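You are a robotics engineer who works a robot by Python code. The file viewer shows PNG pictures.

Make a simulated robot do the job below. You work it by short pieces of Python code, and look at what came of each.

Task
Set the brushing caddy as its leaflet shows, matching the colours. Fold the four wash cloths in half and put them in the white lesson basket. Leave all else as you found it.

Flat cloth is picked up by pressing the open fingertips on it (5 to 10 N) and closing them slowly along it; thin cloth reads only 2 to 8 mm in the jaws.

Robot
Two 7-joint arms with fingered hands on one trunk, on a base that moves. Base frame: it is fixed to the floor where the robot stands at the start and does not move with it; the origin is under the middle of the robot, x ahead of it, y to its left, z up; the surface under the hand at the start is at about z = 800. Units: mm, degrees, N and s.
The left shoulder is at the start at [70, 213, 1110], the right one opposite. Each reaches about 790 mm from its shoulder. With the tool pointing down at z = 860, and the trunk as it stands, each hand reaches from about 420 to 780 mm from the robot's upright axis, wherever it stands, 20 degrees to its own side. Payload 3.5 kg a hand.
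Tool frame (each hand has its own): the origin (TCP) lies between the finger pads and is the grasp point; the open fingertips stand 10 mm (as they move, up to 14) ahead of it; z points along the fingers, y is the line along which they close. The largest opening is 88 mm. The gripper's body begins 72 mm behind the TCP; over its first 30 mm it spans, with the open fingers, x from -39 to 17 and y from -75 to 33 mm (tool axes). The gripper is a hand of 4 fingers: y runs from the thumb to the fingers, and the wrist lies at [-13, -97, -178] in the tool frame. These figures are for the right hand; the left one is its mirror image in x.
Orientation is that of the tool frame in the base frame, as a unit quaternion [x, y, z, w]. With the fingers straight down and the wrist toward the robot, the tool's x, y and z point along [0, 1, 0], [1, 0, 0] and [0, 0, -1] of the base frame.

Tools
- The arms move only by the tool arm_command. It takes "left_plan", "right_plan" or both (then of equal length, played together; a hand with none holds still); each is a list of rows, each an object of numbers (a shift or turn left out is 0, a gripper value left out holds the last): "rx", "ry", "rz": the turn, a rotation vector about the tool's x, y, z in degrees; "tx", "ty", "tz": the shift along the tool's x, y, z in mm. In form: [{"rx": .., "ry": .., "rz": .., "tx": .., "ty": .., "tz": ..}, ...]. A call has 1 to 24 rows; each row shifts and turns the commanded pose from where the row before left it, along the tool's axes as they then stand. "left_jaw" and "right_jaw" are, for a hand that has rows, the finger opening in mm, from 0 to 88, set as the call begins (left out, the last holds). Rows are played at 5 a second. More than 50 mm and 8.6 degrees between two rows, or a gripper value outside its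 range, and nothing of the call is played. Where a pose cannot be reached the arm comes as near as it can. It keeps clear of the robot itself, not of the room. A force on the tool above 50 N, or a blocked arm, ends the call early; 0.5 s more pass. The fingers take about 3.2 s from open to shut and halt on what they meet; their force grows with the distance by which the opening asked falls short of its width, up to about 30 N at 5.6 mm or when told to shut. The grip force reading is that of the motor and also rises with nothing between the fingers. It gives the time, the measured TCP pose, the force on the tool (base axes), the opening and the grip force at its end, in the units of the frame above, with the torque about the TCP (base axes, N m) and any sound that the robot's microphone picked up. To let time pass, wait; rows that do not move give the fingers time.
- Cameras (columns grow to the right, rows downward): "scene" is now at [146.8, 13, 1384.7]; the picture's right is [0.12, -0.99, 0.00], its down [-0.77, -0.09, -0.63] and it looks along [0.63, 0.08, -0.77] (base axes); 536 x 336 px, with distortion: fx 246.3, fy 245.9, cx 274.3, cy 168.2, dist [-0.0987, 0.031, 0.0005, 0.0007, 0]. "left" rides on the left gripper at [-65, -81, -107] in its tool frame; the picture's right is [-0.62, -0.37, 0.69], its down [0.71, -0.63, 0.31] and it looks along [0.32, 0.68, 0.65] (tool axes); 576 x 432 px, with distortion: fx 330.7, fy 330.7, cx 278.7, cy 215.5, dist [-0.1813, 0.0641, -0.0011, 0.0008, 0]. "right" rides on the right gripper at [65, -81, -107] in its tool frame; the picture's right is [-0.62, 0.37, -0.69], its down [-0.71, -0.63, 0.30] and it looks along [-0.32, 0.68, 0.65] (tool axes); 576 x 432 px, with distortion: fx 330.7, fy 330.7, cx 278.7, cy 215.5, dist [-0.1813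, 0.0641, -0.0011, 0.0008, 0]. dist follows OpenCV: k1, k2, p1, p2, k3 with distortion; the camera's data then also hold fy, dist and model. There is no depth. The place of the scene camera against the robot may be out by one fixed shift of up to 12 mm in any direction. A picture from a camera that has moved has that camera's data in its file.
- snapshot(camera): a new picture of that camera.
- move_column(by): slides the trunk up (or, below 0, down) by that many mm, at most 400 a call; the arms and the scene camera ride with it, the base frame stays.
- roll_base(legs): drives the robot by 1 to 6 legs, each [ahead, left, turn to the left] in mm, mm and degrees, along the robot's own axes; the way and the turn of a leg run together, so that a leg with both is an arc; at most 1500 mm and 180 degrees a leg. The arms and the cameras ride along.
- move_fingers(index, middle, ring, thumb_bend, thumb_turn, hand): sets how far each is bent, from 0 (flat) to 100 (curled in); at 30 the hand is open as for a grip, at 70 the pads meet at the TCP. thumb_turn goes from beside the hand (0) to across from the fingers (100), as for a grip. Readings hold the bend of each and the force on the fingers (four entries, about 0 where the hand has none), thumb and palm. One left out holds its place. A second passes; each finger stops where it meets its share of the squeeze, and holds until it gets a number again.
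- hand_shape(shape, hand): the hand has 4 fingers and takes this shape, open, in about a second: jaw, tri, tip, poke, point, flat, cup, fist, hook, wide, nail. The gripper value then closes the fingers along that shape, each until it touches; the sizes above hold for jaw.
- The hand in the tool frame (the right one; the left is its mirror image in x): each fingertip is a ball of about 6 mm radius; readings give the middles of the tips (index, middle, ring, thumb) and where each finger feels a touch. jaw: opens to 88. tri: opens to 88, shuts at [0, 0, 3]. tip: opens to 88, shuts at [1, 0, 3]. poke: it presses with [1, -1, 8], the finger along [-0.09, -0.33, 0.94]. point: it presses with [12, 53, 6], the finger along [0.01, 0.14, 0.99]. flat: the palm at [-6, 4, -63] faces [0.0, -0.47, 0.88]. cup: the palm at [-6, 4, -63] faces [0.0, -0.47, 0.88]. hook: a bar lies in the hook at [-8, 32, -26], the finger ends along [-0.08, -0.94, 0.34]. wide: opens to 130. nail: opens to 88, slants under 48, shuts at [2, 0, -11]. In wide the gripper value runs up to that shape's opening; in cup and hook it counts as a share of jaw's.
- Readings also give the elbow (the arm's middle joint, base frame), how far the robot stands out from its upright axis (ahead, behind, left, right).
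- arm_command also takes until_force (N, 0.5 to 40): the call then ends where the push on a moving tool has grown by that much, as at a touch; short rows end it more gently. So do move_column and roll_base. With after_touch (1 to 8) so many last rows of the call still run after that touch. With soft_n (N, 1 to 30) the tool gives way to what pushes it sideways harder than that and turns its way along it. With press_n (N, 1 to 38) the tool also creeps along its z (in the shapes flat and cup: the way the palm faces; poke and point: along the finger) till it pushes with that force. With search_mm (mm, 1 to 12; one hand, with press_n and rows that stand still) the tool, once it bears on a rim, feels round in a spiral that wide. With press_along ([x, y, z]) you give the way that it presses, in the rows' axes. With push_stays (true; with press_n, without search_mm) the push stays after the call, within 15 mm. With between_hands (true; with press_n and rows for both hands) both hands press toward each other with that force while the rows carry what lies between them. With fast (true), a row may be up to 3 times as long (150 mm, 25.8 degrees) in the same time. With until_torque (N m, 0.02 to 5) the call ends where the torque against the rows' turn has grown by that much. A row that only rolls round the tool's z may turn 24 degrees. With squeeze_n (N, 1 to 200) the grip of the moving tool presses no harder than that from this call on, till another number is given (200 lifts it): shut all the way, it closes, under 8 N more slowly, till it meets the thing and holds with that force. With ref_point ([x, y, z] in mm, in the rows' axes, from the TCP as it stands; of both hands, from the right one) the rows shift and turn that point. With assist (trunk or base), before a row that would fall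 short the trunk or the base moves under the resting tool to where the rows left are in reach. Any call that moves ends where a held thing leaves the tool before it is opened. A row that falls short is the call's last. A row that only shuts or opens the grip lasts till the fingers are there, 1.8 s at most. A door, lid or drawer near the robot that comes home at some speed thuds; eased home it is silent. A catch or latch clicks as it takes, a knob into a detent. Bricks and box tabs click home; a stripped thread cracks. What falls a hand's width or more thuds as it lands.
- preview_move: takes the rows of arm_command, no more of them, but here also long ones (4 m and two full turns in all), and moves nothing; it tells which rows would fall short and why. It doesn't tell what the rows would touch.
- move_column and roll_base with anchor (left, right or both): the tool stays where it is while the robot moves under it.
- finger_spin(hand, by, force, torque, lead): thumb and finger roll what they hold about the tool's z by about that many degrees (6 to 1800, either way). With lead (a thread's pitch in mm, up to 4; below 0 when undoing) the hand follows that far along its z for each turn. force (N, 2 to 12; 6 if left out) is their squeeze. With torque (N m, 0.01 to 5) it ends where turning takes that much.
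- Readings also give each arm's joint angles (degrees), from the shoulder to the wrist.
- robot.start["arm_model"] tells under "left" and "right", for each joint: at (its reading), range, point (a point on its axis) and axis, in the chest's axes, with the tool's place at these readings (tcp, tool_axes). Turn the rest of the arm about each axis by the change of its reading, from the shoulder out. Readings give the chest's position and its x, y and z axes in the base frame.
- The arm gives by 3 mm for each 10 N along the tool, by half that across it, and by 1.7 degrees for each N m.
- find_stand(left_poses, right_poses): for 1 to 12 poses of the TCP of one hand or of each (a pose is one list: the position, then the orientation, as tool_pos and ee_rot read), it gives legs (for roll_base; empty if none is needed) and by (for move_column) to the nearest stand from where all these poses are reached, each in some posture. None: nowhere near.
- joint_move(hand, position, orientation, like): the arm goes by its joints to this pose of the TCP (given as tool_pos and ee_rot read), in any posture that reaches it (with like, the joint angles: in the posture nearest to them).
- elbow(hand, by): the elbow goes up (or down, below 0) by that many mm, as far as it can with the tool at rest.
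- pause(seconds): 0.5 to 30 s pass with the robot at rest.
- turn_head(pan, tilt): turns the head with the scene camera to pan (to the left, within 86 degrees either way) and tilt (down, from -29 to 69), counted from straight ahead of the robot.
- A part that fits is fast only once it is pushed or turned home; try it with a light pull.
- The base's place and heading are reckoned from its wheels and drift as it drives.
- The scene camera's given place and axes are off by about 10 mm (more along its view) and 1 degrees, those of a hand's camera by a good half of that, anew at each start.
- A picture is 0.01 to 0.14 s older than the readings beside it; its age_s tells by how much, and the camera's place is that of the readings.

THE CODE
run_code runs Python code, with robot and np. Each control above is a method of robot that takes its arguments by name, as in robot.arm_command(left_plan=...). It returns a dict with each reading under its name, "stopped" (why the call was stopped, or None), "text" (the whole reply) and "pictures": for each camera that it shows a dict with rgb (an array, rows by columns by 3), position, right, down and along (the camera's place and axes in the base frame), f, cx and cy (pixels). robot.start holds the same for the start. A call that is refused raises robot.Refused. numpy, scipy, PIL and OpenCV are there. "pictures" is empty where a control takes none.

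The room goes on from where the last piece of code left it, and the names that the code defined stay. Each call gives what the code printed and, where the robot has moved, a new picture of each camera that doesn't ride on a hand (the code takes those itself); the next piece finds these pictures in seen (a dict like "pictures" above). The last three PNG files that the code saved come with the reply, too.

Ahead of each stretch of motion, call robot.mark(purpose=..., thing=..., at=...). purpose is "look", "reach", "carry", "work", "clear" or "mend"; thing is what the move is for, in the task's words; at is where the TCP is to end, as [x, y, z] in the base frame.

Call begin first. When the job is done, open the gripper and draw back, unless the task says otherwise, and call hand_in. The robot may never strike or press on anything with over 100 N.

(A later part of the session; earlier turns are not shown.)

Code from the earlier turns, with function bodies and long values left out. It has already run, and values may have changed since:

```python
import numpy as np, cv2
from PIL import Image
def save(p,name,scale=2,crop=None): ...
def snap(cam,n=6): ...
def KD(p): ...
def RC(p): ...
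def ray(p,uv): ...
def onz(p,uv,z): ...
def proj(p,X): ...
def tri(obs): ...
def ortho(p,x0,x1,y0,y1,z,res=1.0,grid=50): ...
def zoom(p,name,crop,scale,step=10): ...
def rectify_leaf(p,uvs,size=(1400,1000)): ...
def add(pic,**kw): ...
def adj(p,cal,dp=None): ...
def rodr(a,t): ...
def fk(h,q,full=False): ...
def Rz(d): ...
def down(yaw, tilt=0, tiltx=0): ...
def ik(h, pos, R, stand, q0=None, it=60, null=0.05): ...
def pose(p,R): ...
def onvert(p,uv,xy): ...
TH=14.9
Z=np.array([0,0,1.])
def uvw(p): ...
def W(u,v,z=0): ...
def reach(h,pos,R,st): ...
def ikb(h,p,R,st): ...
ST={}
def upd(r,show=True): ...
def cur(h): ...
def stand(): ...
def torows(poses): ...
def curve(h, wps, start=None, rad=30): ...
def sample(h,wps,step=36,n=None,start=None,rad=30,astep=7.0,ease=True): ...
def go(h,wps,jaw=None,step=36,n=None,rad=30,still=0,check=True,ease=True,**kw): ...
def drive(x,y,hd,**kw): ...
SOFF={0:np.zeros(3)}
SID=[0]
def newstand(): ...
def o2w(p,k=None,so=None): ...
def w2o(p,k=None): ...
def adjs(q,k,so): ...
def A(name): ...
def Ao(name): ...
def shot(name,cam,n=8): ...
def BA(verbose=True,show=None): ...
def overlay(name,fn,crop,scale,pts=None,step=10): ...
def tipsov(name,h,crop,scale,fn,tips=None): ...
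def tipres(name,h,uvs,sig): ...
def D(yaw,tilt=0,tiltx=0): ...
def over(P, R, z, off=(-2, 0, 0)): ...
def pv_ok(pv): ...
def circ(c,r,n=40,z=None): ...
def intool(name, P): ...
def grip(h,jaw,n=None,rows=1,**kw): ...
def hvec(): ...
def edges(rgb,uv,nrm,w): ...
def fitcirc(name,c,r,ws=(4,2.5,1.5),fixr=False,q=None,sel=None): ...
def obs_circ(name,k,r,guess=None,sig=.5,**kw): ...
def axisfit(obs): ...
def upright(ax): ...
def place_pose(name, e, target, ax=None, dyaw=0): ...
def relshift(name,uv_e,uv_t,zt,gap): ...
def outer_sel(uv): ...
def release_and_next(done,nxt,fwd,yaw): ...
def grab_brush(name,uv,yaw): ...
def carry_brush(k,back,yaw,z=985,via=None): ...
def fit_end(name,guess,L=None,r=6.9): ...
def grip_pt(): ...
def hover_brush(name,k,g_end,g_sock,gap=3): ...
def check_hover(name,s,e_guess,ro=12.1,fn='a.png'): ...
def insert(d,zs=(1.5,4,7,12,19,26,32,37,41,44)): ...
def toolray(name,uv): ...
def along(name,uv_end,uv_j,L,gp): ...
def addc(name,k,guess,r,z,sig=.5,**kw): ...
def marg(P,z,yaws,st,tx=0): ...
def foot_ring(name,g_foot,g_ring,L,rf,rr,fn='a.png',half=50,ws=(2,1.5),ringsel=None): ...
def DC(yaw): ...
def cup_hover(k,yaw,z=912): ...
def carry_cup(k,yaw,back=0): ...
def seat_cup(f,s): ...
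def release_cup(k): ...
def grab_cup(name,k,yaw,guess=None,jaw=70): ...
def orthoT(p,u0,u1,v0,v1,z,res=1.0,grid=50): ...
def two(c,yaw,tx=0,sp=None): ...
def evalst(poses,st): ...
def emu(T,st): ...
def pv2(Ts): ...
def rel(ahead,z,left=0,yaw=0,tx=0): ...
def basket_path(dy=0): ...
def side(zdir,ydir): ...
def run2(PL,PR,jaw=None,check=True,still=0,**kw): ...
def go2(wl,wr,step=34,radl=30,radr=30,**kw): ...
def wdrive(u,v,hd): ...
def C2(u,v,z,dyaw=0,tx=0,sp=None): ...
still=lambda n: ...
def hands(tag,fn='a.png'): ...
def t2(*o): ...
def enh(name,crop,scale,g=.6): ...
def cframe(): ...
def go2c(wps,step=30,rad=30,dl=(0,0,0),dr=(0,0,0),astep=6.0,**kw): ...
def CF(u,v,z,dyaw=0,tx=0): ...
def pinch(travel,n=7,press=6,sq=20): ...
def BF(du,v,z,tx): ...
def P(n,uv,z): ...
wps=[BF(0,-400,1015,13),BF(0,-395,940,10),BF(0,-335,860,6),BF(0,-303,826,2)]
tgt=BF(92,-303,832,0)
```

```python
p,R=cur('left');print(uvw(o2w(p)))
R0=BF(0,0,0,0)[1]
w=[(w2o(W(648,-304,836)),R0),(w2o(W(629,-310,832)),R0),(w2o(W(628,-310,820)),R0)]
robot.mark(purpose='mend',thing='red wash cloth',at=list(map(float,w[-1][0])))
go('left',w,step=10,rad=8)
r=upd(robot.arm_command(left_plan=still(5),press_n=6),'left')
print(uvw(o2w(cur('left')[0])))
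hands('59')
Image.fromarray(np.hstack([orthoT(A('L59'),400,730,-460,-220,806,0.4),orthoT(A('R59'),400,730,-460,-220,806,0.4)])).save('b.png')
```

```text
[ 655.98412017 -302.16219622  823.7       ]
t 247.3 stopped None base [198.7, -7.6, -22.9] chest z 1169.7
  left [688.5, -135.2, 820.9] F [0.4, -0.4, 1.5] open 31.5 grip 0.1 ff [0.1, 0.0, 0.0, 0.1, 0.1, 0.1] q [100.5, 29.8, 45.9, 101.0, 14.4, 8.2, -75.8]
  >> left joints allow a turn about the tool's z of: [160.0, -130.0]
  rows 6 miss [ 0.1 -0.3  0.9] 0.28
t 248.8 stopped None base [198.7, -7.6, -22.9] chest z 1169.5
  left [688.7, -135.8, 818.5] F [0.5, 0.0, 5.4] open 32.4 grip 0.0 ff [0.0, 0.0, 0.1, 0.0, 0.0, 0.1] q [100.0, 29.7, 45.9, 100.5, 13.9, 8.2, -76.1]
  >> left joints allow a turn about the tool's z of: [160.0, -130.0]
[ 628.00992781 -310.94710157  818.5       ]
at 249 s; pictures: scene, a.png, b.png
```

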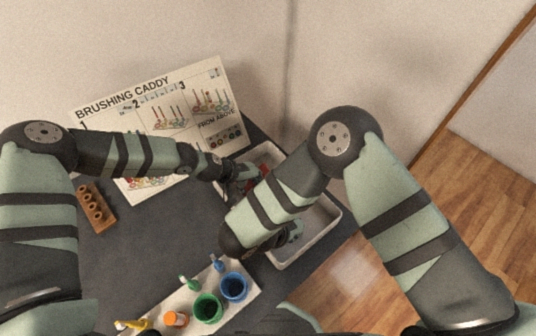

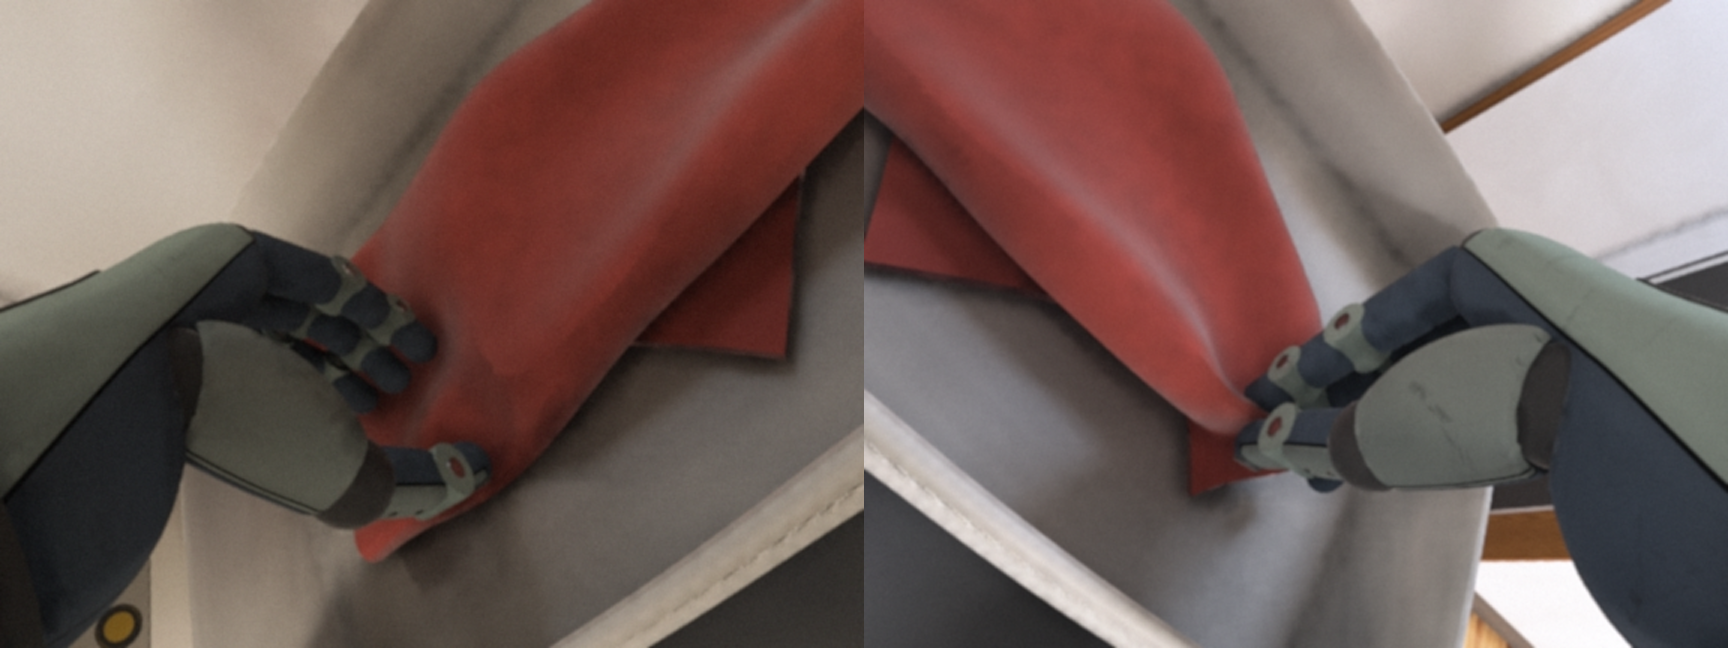

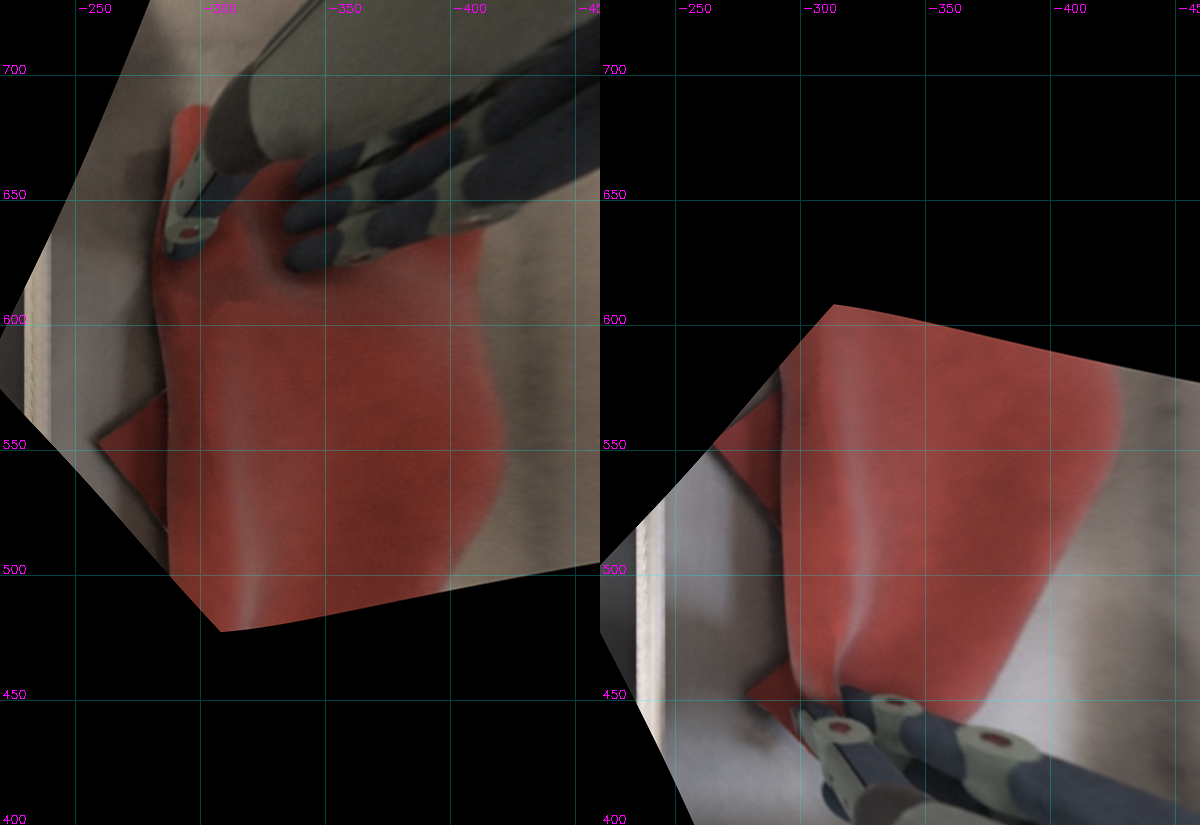

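```python
rows=still(1)+[{'ty':10/6}]*6+still(1)
r=upd(robot.arm_command(left_plan=rows,press_n=8,left_jaw=0,squeeze_n=20),'left');print(r['left_fingertips'])
print(uvw(o2w(cur('left')[0])),uvw(o2w(cur('right')[0])))
hands('60')
Image.fromarray(np.hstack([orthoT(A('L60'),400,730,-460,-220,806,0.4),orthoT(A('R60'),400,730,-460,-220,806,0.4)])).save('b.png')
```

```text
t 252.2 stopped None base [198.7, -7.6, -22.9] chest z 1169.9
  left [691.2, -144.9, 817.1] F [-0.9, 1.8, 7.7] open 2.0 grip 19.8 ff [0.0, 0.1, 0.1, 0.0, 0.0, 0.1] q [99.5, 27.8, 46.3, 98.4, 14.2, 7.5, -75.2]
  >> left joints allow a turn about the tool's z of: [140.0, -120.0]
[[-3.8, 9.7, 1.6], [11.3, 4.1, 3.5], [22.3, 3.0, -0.3], [0.0, -6.0, 2.0]]
[ 628.04117476 -320.38421043  817.1       ] [ 452.55053607 -302.32608947  827.3       ]
at 252 s; pictures: scene, a.png, b.png
```

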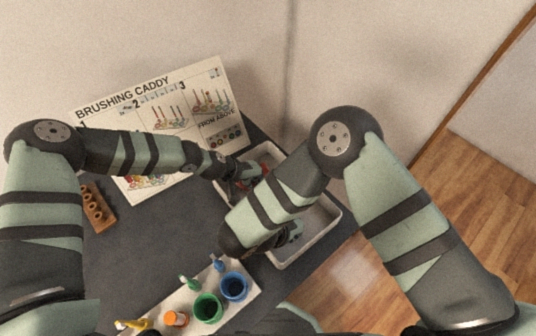

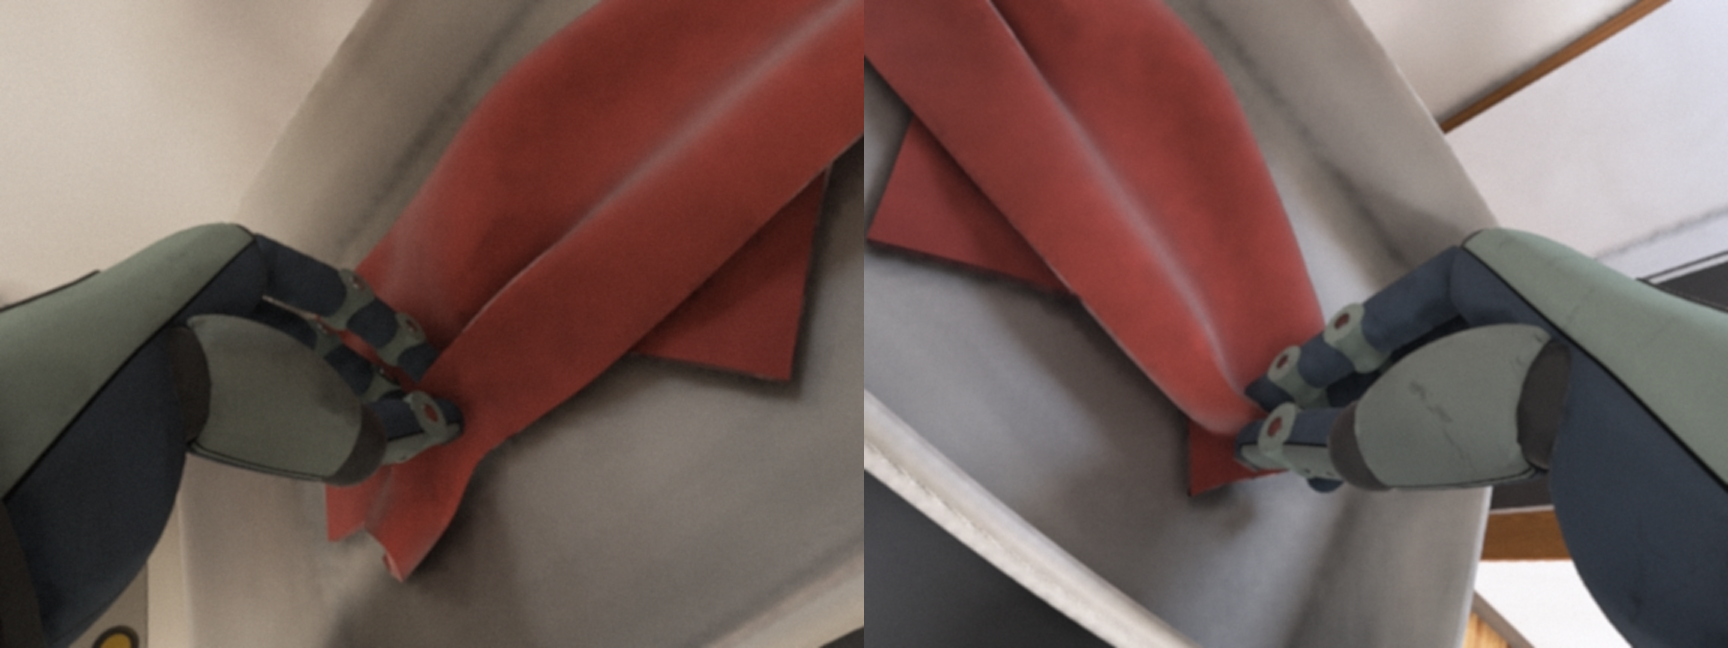

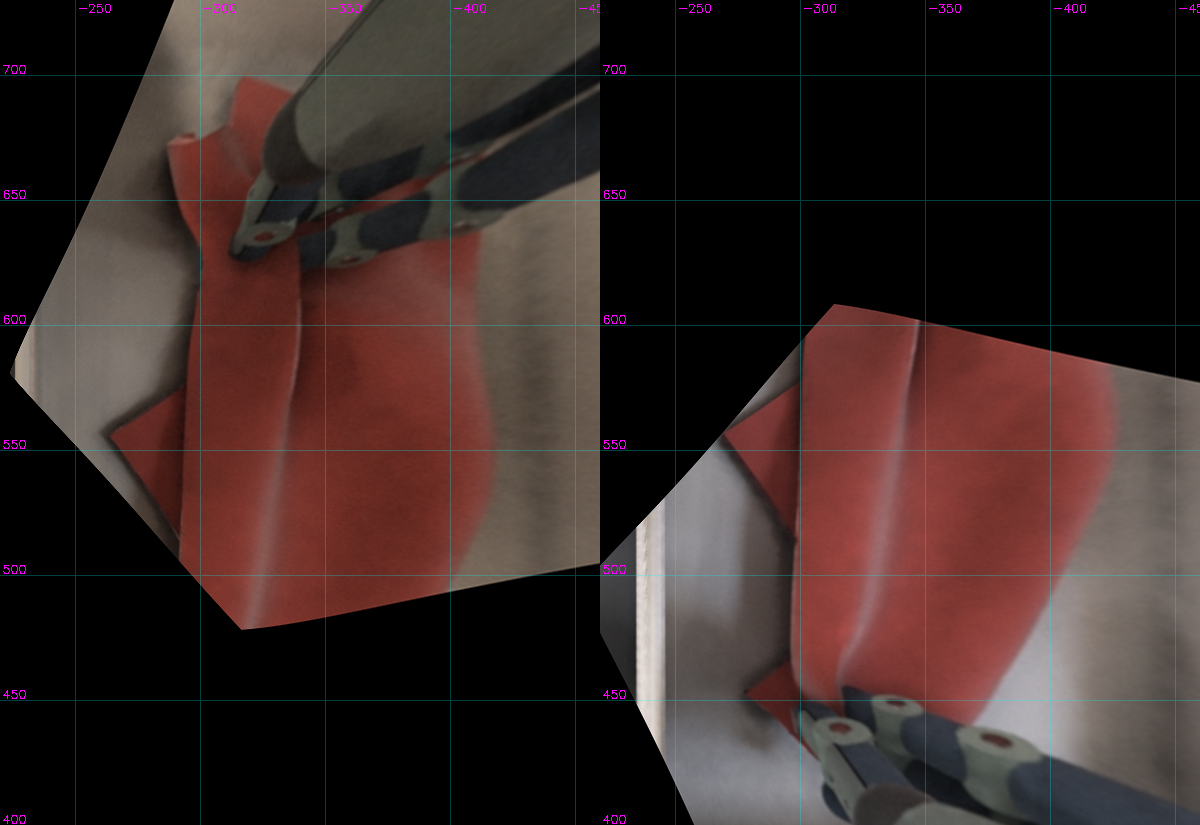

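```python
def HP(u,v,z,tx,dyaw=0): return CF(u,v,z,-90+dyaw,tx)
wl=[HP(629,-322,860,2),HP(630,-325,960,8),HP(630,-310,1065,14)]
wr=[HP(453,-312,864,3),HP(454,-325,960,8),HP(454,-310,1065,14)]
robot.mark(purpose='mend',thing='red wash cloth',at=list(map(float,wr[-1][0])))
go2(wl,wr,step=22,radl=40,radr=40)
hands('61')
Image.fromarray(enh('S61',(170,80,380,280),5)).save('b.png')
```

```text
t 255.4 stopped None base [198.7, -7.6, -22.9] chest z 1170.4
  right [520.8, -180.8, 1064.7] F [0.4, -0.3, -0.2] open 0.0 grip 20.2 ff [0.0, 0.0, 0.0, 0.1, 0.1, 0.1] q [148.2, 0.6, 67.2, 117.6, 69.9, -35.9, 67.3]
  left [691.3, -135.2, 1062.0] F [0.1, -0.4, -0.7] open 1.6 grip 20.3 ff [0.0, 0.0, 0.0, 0.1, 0.1, 0.0] q [133.4, 22.1, 54.9, 95.4, 44.7, -28.8, -60.3]
  >> left joints allow a turn about the tool's z of: [100.0, -50.0] | right joints allow a turn about the tool's z of: [50.0, -270.0]
  rows 13 miss [ 0.9 -0.8 -3. ] [ 0.3 -0.4 -0.3] elbows [580.1, 158.9, 1352.0] [341.0, -273.9, 1416.1]
at 256 s; pictures: scene, a.png, b.png
```

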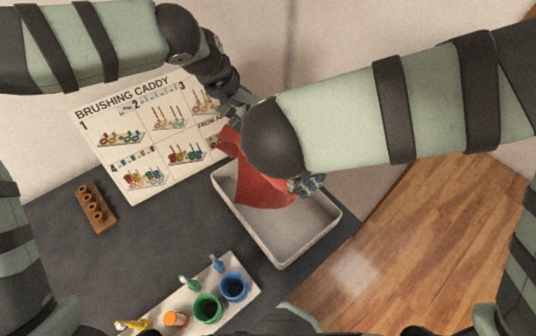

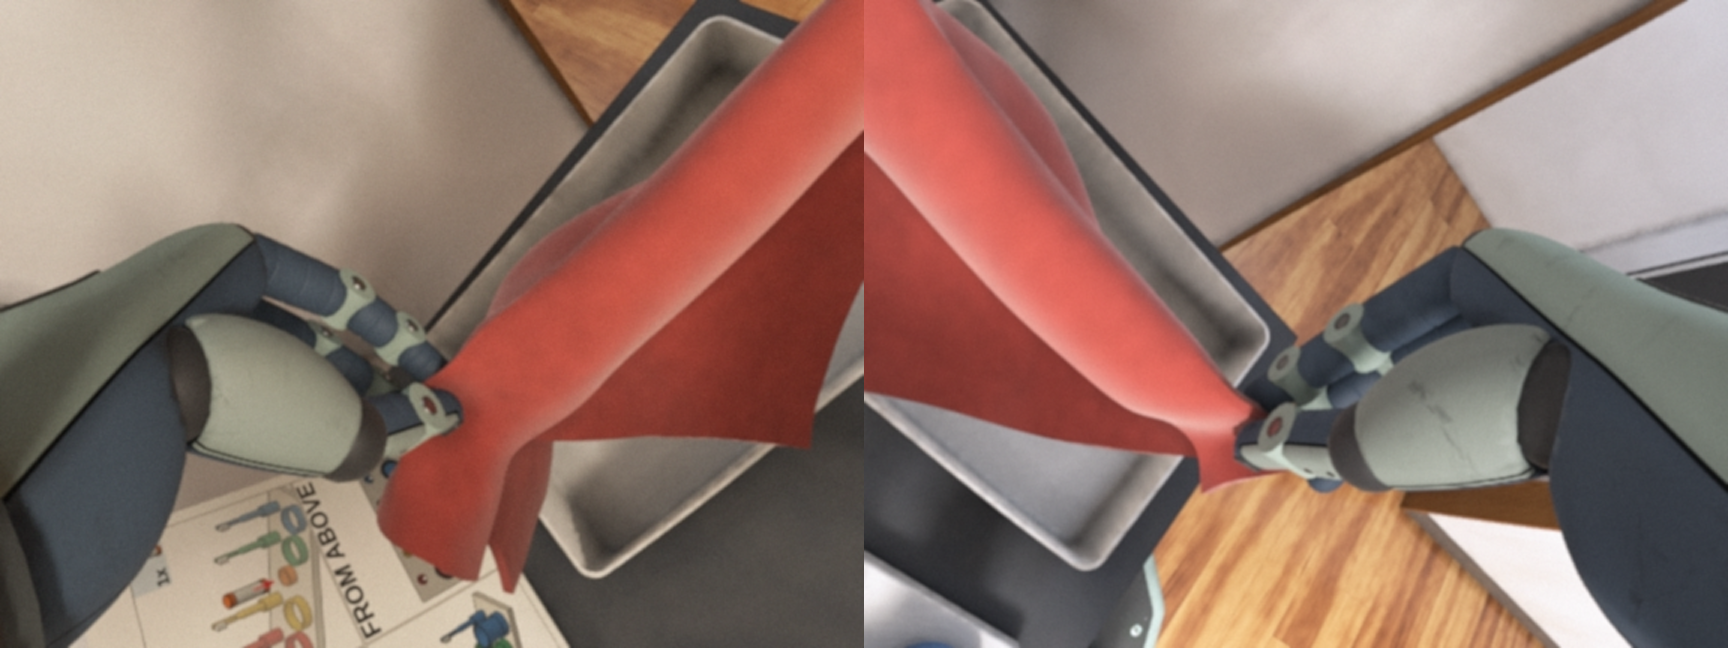

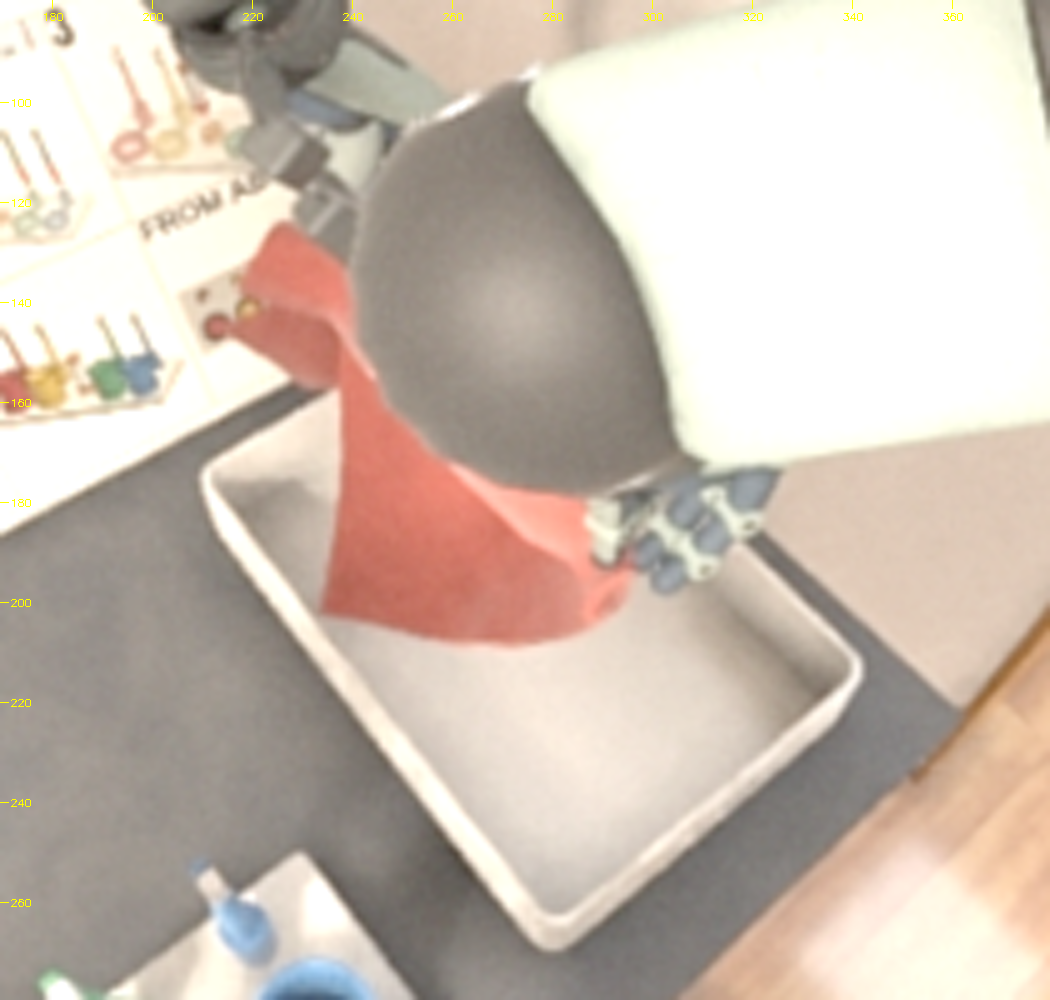

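```python
pl,pr=o2w(cur('left')[0]),o2w(cur('right')[0]);print(uvw(pl).round(),uvw(pr).round())
for nm,s,l in [('low far',(215,146),(340,393)),('low near',(234,202),(540,298)),('top far',(218,138),(315,386))]:
    X=t2(('S61',s),('L61',l));print(nm,np.linalg.norm(X-pl).round(),np.linalg.norm(X-pr).round())
Image.fromarray(enh('L61',(230,180,450,410),5)).save('a.png')
Image.fromarray(enh('L60',(200,190,440,400),5)).save('b.png')
```

```text
[ 631. -311. 1062.] [ 454. -310. 1065.]
[ 661. -257. 1027.] [2.7 2.7]
low far 71.0 217.0
[ 560. -229.  935.] [3.2 3.2]
low near 166.0 186.0
[ 650. -265. 1058.] [2.5 2.5]
top far 50.0 201.0
at 256 s; pictures: a.png, b.png
```

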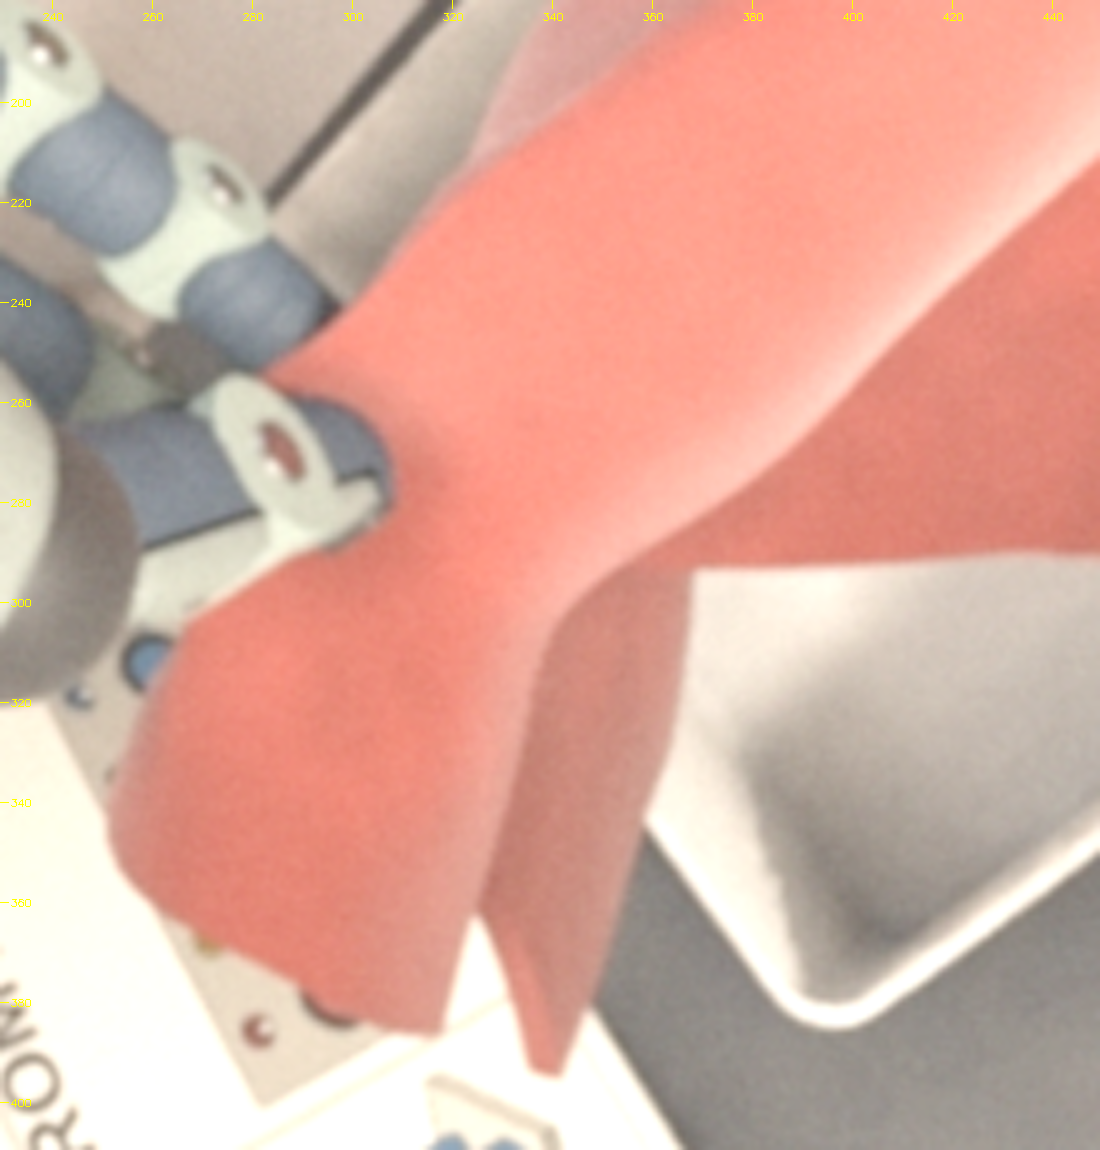

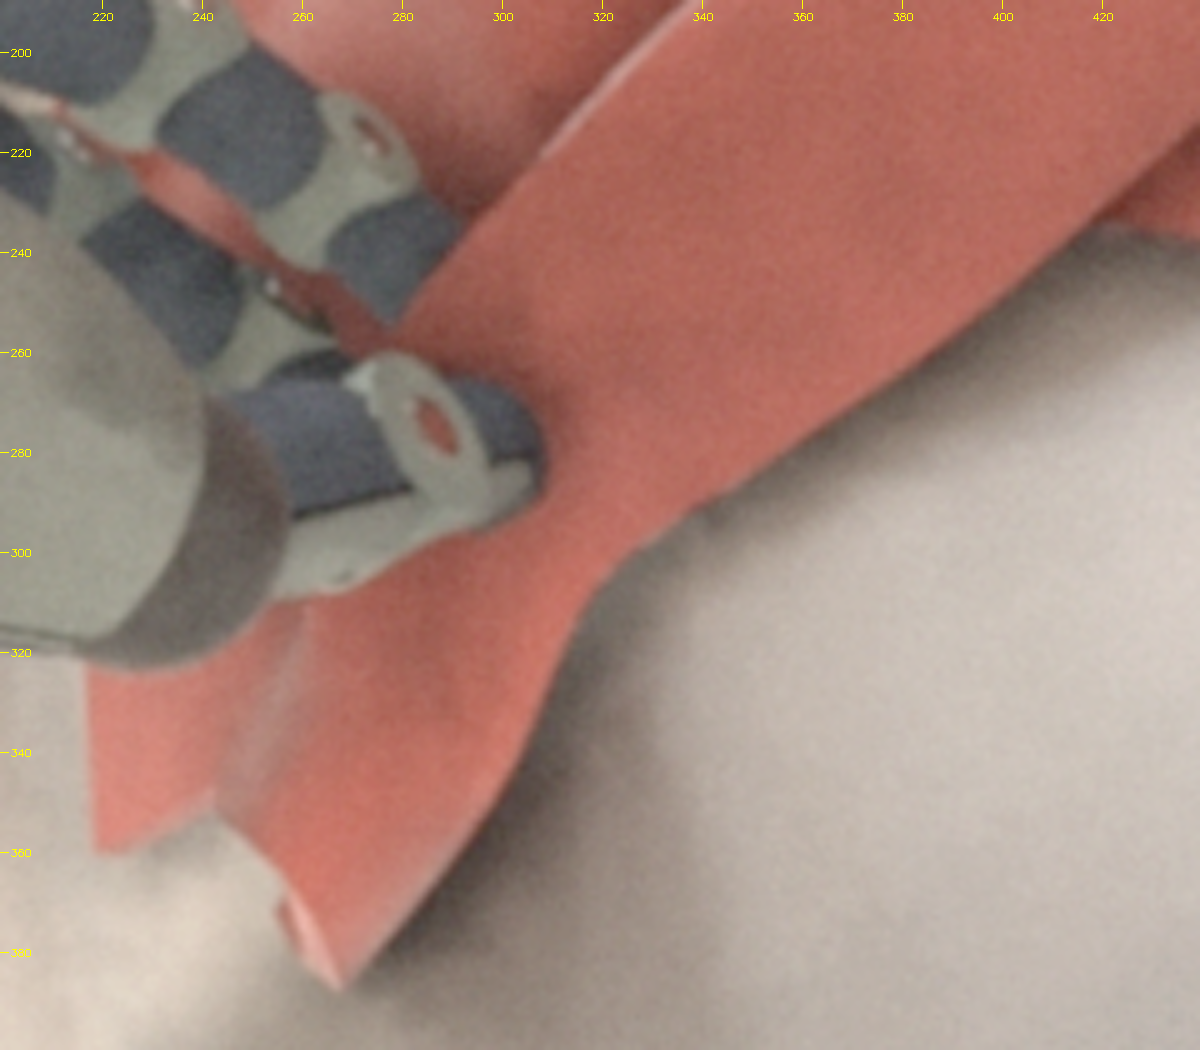

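```python
wl=[HP(632,-308,1075,14),HP(660,-250,1100,14),HP(690,-190,1080,12)]
wr=[HP(460,-315,1075,14),HP(520,-365,1120,14),HP(590,-420,1135,14)]
go2(wl,wr,step=22,check='only')
```

```text
11 right hand would fall short: row 10 (row 10: the arm would meet the robot's body; short by 8.0 mm and 0.0 degrees; the last pose is in reach with the trunk moved by 50.0 mm; with assist the robot looks for a place from which the rows are in reach)
left fingertips at the last pose, as now bent (base frame): [[714.0, -12.0, 1076.0], [728.0, -2.0, 1075.0], [739.0, 1.0, 1079.0], [714.0, 2.0, 1079.0]]
right fingertips at the last pose, as now bent (base frame): [[687.0, -253.0, 1130.0], [672.0, -253.0, 1130.0], [658.0, -256.0, 1135.0], [679.0, -243.0, 1133.0]]
at 256 s; pictures: scene
```

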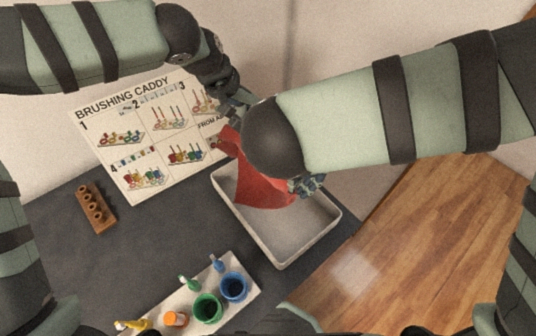

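```python
for tx,z,u,v in[(14,1120,590,-420),(20,1125,590,-420),(22,1125,610,-430),(14,1110,600,-430)]:
    wr=[HP(460,-315,1075,14),HP(520,-365,z-10,tx),HP(u,v,z,tx)]
    print(tx,z,u,v,end=' ');
    n=11;pv=robot.preview_move(left_plan=torows(sample('left',wl,22,n,rad=30)),right_plan=torows(sample('right',wr,22,n,rad=30)));print(pv['text'].split('\n')[0])
```

```text
14 1120 590 -420 right hand would fall short: row 11 (row 11: the arm would meet the robot's body; short by 7.0 mm and 0.0 degrees; the last pose is in reach with the trunk moved by 50.0 mm; with assist the robot looks for a place from which the rows are in reach)
20 1125 590 -420 every row is in reach
22 1125 610 -430 right hand would fall short: row 10, 11 (row 10: the arm would meet the robot's body; short by 9.0 mm and 0.0 degrees; the last pose is in reach with the trunk moved by 50.0 mm; with assist the robot looks for a place from which the rows are in reach)
14 1110 600 -430 right hand would fall short: row 10 (row 10: the arm would meet the robot's body; short by 7.0 mm and 0.0 degrees; the last pose is in reach with the trunk moved by 50.0 mm; with assist the robot looks for a place from which the rows are in reach)
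at 256 s; pictures: scene
```

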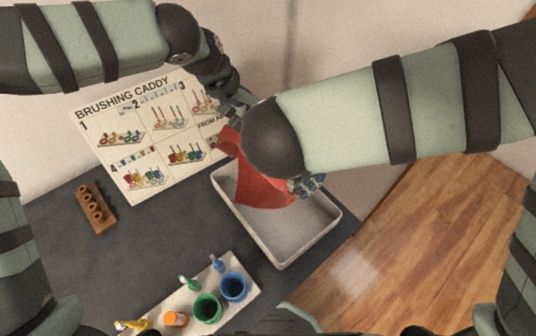

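```python
wr=[HP(460,-315,1075,14),HP(520,-365,1115,20),HP(585,-415,1125,20)]
robot.mark(purpose='mend',thing='red wash cloth',at=list(map(float,wr[-1][0])))
n=12
r=upd(robot.arm_command(left_plan=still(2)+torows(sample('left',wl,22,n,rad=30)),right_plan=still(2)+torows(sample('right',wr,22,n,rad=30)),left_jaw=36))
r=upd(robot.pause(seconds=1),False)
hands('62')
Image.fromarray(enh('S62',(170,80,380,280),5)).save('b.png')
```

```text
t 259.7 stopped None base [198.7, -7.6, -22.9] chest z 1170.1
  right [675.0, -246.8, 1125.6] F [0.5, -0.2, -0.5] open 0.0 grip 19.9 ff [0.0, 0.1, 0.0, 0.0, 0.0, 0.0] q [140.9, -13.7, 37.2, 65.0, 66.7, -56.1, 26.3]
  left [716.5, -2.1, 1079.9] F [0.1, -0.2, -0.5] open 36.4 grip 0.0 ff [0.1, 0.0, 0.0, 0.0, 0.0, 0.1] q [144.8, 43.1, 45.6, 105.1, 48.9, -31.9, -74.9]
  >> left joints allow a turn about the tool's z of: [170.0, -90.0] | right joints allow a turn about the tool's z of: [0.0, -160.0]
at 261 s; pictures: scene, a.png, b.png
```

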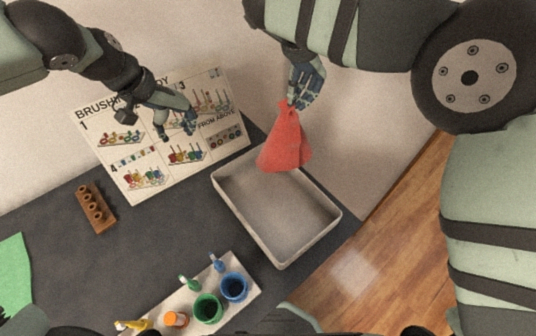

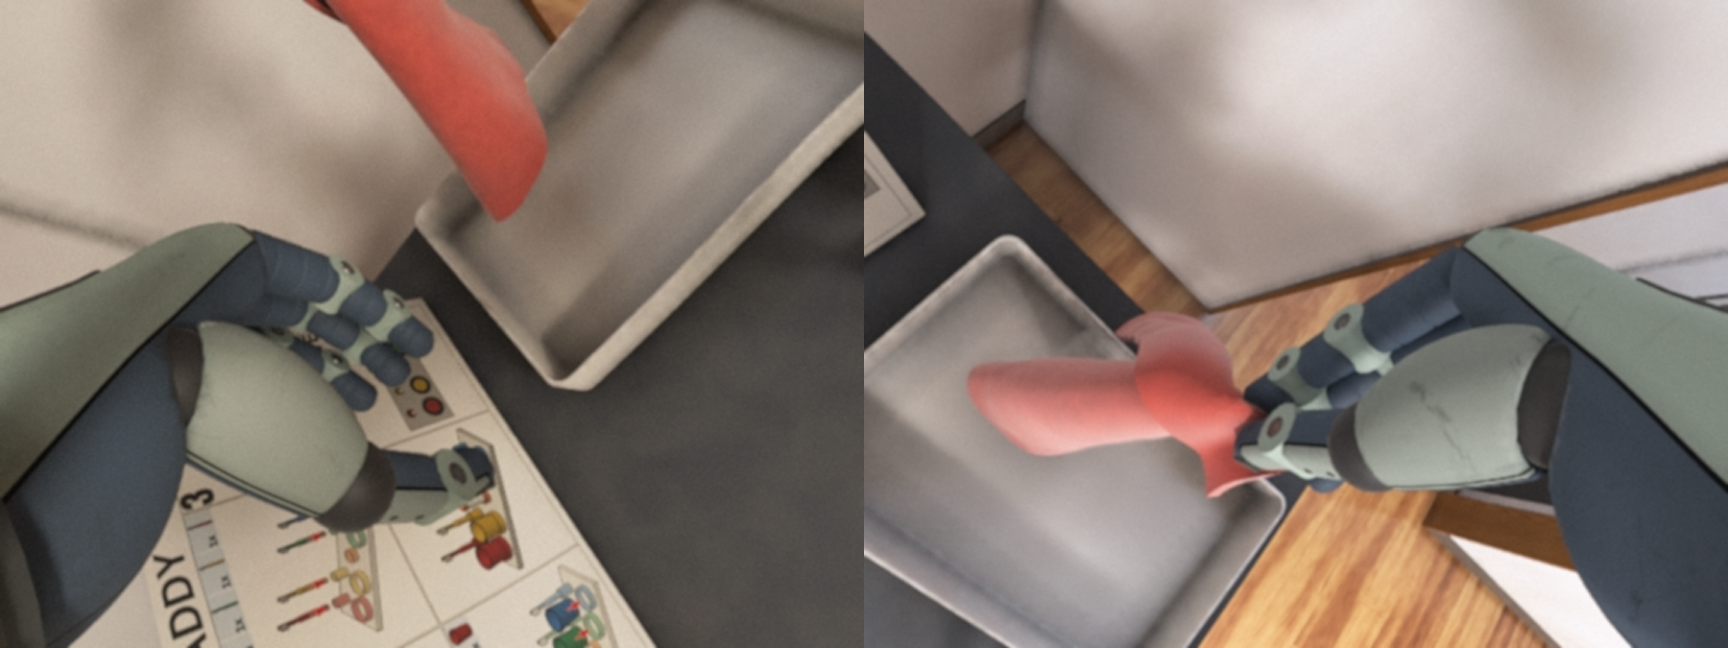

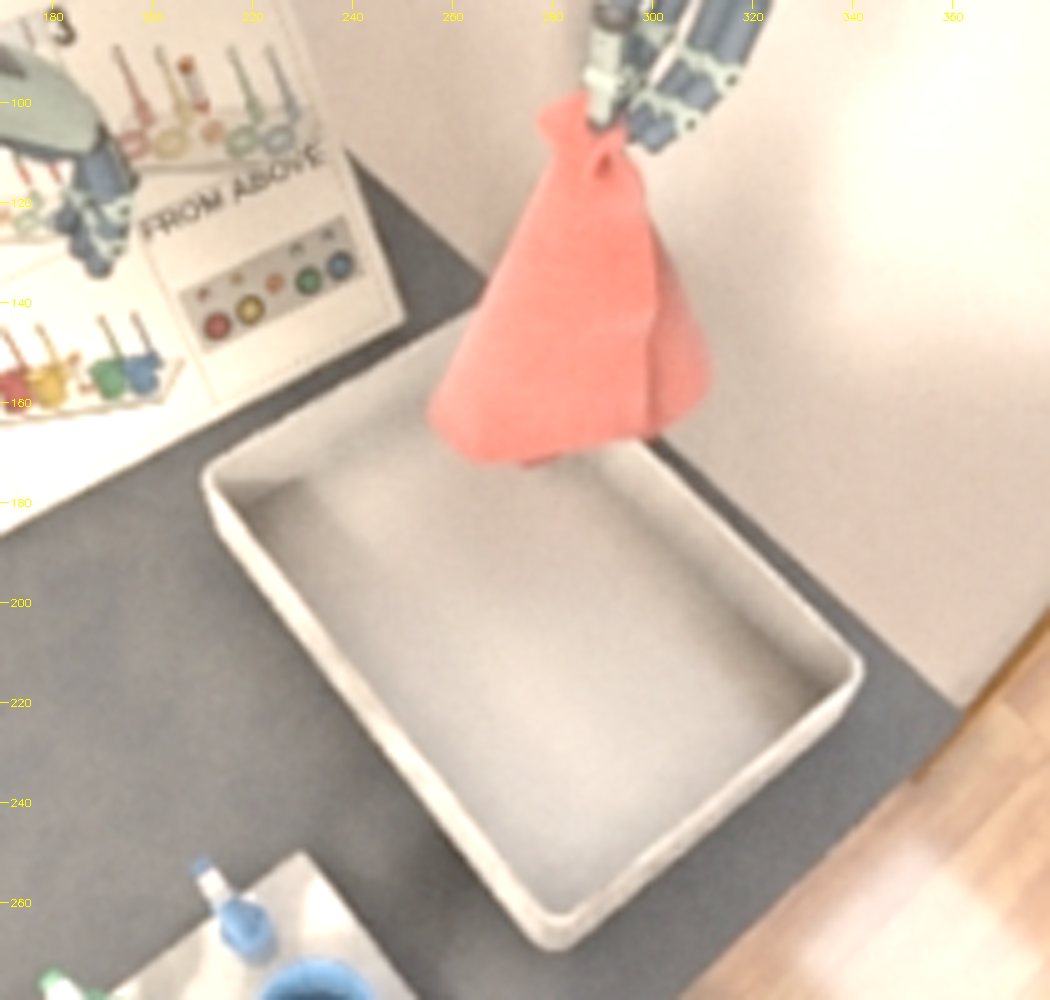

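```python
pr=o2w(cur('right')[0]);print(uvw(pr).round())
def onsph(n,uv,c,r):
    p=A(n);o=np.array(p['position']);X=onz(p,uv,900);d=(X-o)/np.linalg.norm(X-o)
    b=d@(c-o);q=b*b-((c-o)@(c-o)-r*r)
    return o+d*(b+np.sqrt(max(q,0)))
for nm,n,uv,r in[('B','S62',(299,167),225),('left lobe','S62',(256,163),245),('l2','S62',(264,172),235),('right lobe','S62',(311,155),235),('C','S62',(277,172),310),
   ('L tip','L62',(333,147),250),('L 2','L62',(363,103),235),('R a','R62',(70,255),245),('R b','R62',(118,303),235),('R c','R62',(205,208),235),('R d','R62',(168,220),245)]:
    print(nm,(uvw(onsph(n,uv,pr,r))-uvw(pr)).round())
print(ST['trunk travel'] if 'trunk travel' in ST else [k for k in ST])
Image.fromarray(np.hstack([enh('S62',(240,85,330,185),9),cv2.resize(enh('R62',(50,180,300,350),4),(1324,900))])).save('a.png')
```

```text
[ 586. -415. 1125.]
B [ -31.  -22. -222.]
left lobe [  57.   60. -231.]
l2 [  16.   62. -226.]
right lobe [ -22.  -77. -221.]
C [  36.   -2. -308.]
L tip [  67.   74. -229.]
L 2 [  11.   69. -224.]
R a [  69.   56. -228.]
R b [   4.   60. -227.]
R c [   7.  -73. -223.]
R d [  24.  -38. -241.]
['stopped', 'time', 'left_tool_pos', 'left_ee_rot', 'left_contact_force', 'left_torque', 'left_opening', 'left_grasp_force', 'left_shape', 'left_bend', 'left_finger forces', 'left_fingertips', 'left_joint angles', 'left_elbow', 'right_tool_pos', 'right_ee_rot', 'right_contact_force', 'right_torque', 'right_opening', 'right_grasp_force', 'right_shape', 'right_bend', 'right_finger forces', 'right_fingertips', 'right_joint angles', 'right_elbow', 'trunk travel left (down, up)', 'robot x, y, heading', 'stands out', 'chest position', 'chest axes', 'head pan, tilt', "right joints allow a turn about the tool's z of", 'left_mean force', 'right_mean force', 'right_touch',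 'stopped in row 4 (right hand)', 'stopped in row 11 (right hand)', 'stopped in row 10 (right hand)', 'stopped in row 5 (right hand)', 'stopped in row 9 (right hand)', 'stopped in row 8 (right hand)', "left joints allow a turn about the tool's z of"]
at 261 s; pictures: none, as the robot has not moved
```

```python
print(ST['trunk travel left (down, up)'])
def SIDE(u,v,z,th,pitch):
    # left hand, handshake roll; th = table heading of tool z
    a=np.radians(th+TH-SOFF[SID[0]][2]);h=np.array([np.cos(a),np.sin(a),0]);p=np.radians(pitch)
    zt=h*np.cos(p)-Z*np.sin(p);y=np.array([-h[1],h[0],0]);x=np.cross(y,zt)
    return w2o(W(u,v,z)),np.column_stack([x,y,zt])
phi=140
Au,Av,Az=505,-365,1135
def rot2(d,a): return (Rz(a)@np.array([d[0],d[1],0]))[:2]
lobe=rot2((-12,-77),phi);print(lobe,rot2((-31,-22),phi))
th=63+phi
g=np.array([Au+lobe[0]*.85,Av+lobe[1]*.85,Az-188])
pre=SIDE(*(g+np.array([-np.cos(np.radians(th))*55,-np.sin(np.radians(th))*55,35])),th,40)
wr=[HP(545,-390,1132,20,phi/2),HP(Au,Av,Az,20,phi)]
wl=[pre]
n=20
PL=sample('left',wl,22,n,rad=30);PR=sample('right',wr,22,n,rad=60)
print(max(np.linalg.norm([r.get('rx',0),r.get('ry',0),r.get('rz',0)]) for r in torows(PR)))
run2(PL,PR,check='only')
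print(g,uvw(o2w(pre[0])))
```

```text
[-734.0, 106.0]
[58.68717926 51.2719708 ] [37.88870515 -3.07343815]
7.4884155656580695
20 every row is in reach
left fingertips at the last pose, as now bent (base frame): [[675.0, -153.0, 984.0], [682.0, -148.0, 973.0], [691.0, -140.0, 963.0], [647.0, -112.0, 980.0]]
right fingertips at the last pose, as now bent (base frame): [[580.0, -215.0, 1130.0], [592.0, -224.0, 1130.0], [605.0, -231.0, 1135.0], [580.0, -228.0, 1134.0]]
[ 554.88410237 -321.41882482  947.        ] [ 605.51186931 -299.92861275  982.        ]
at 264 s; pictures: scene
```

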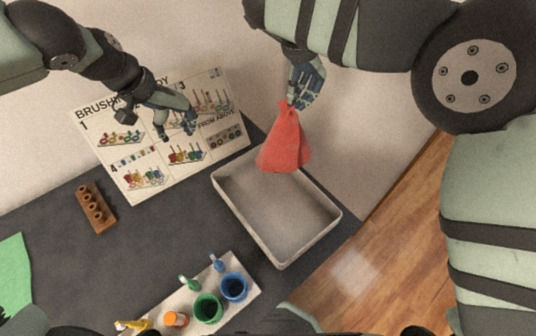

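```python
robot.mark(purpose='mend',thing='red wash cloth',at=list(map(float,pre[0])))
r=upd(robot.arm_command(left_plan=torows(PL)+still(2),right_plan=torows(PR)+still(2),left_jaw=70))
print(r['left_elbow'],r['right_elbow'])
hands('63')
Image.fromarray(enh('S63',(190,80,400,280),5)).save('b.png')
```

```text
t 268.8 stopped None base [198.7, -7.6, -22.9] chest z 1170.2
  right [583.4, -220.5, 1135.2] F [0.1, -0.2, -0.1] open 0.0 grip 19.9 ff [0.0, 0.1, 0.1, 0.1, 0.1, 0.1] q [153.4, 9.5, 38.9, 96.5, 16.5, -56.7, -71.5]
  left [664.3, -131.1, 981.8] F [-0.4, -0.1, -0.3] open 69.7 grip 0.0 ff [0.0, 0.1, 0.0, 0.0, 0.1, 0.0] q [104.5, 52.1, 58.6, 106.4, 10.5, -20.2, -36.1]
  >> left joints allow a turn about the tool's z of: [90.0, -160.0] | right joints allow a turn about the tool's z of: [110.0, -90.0]
[613.2, 284.9, 1206.0] [307.2, -318.0, 1423.0]
at 269 s; pictures: scene, a.png, b.png
```

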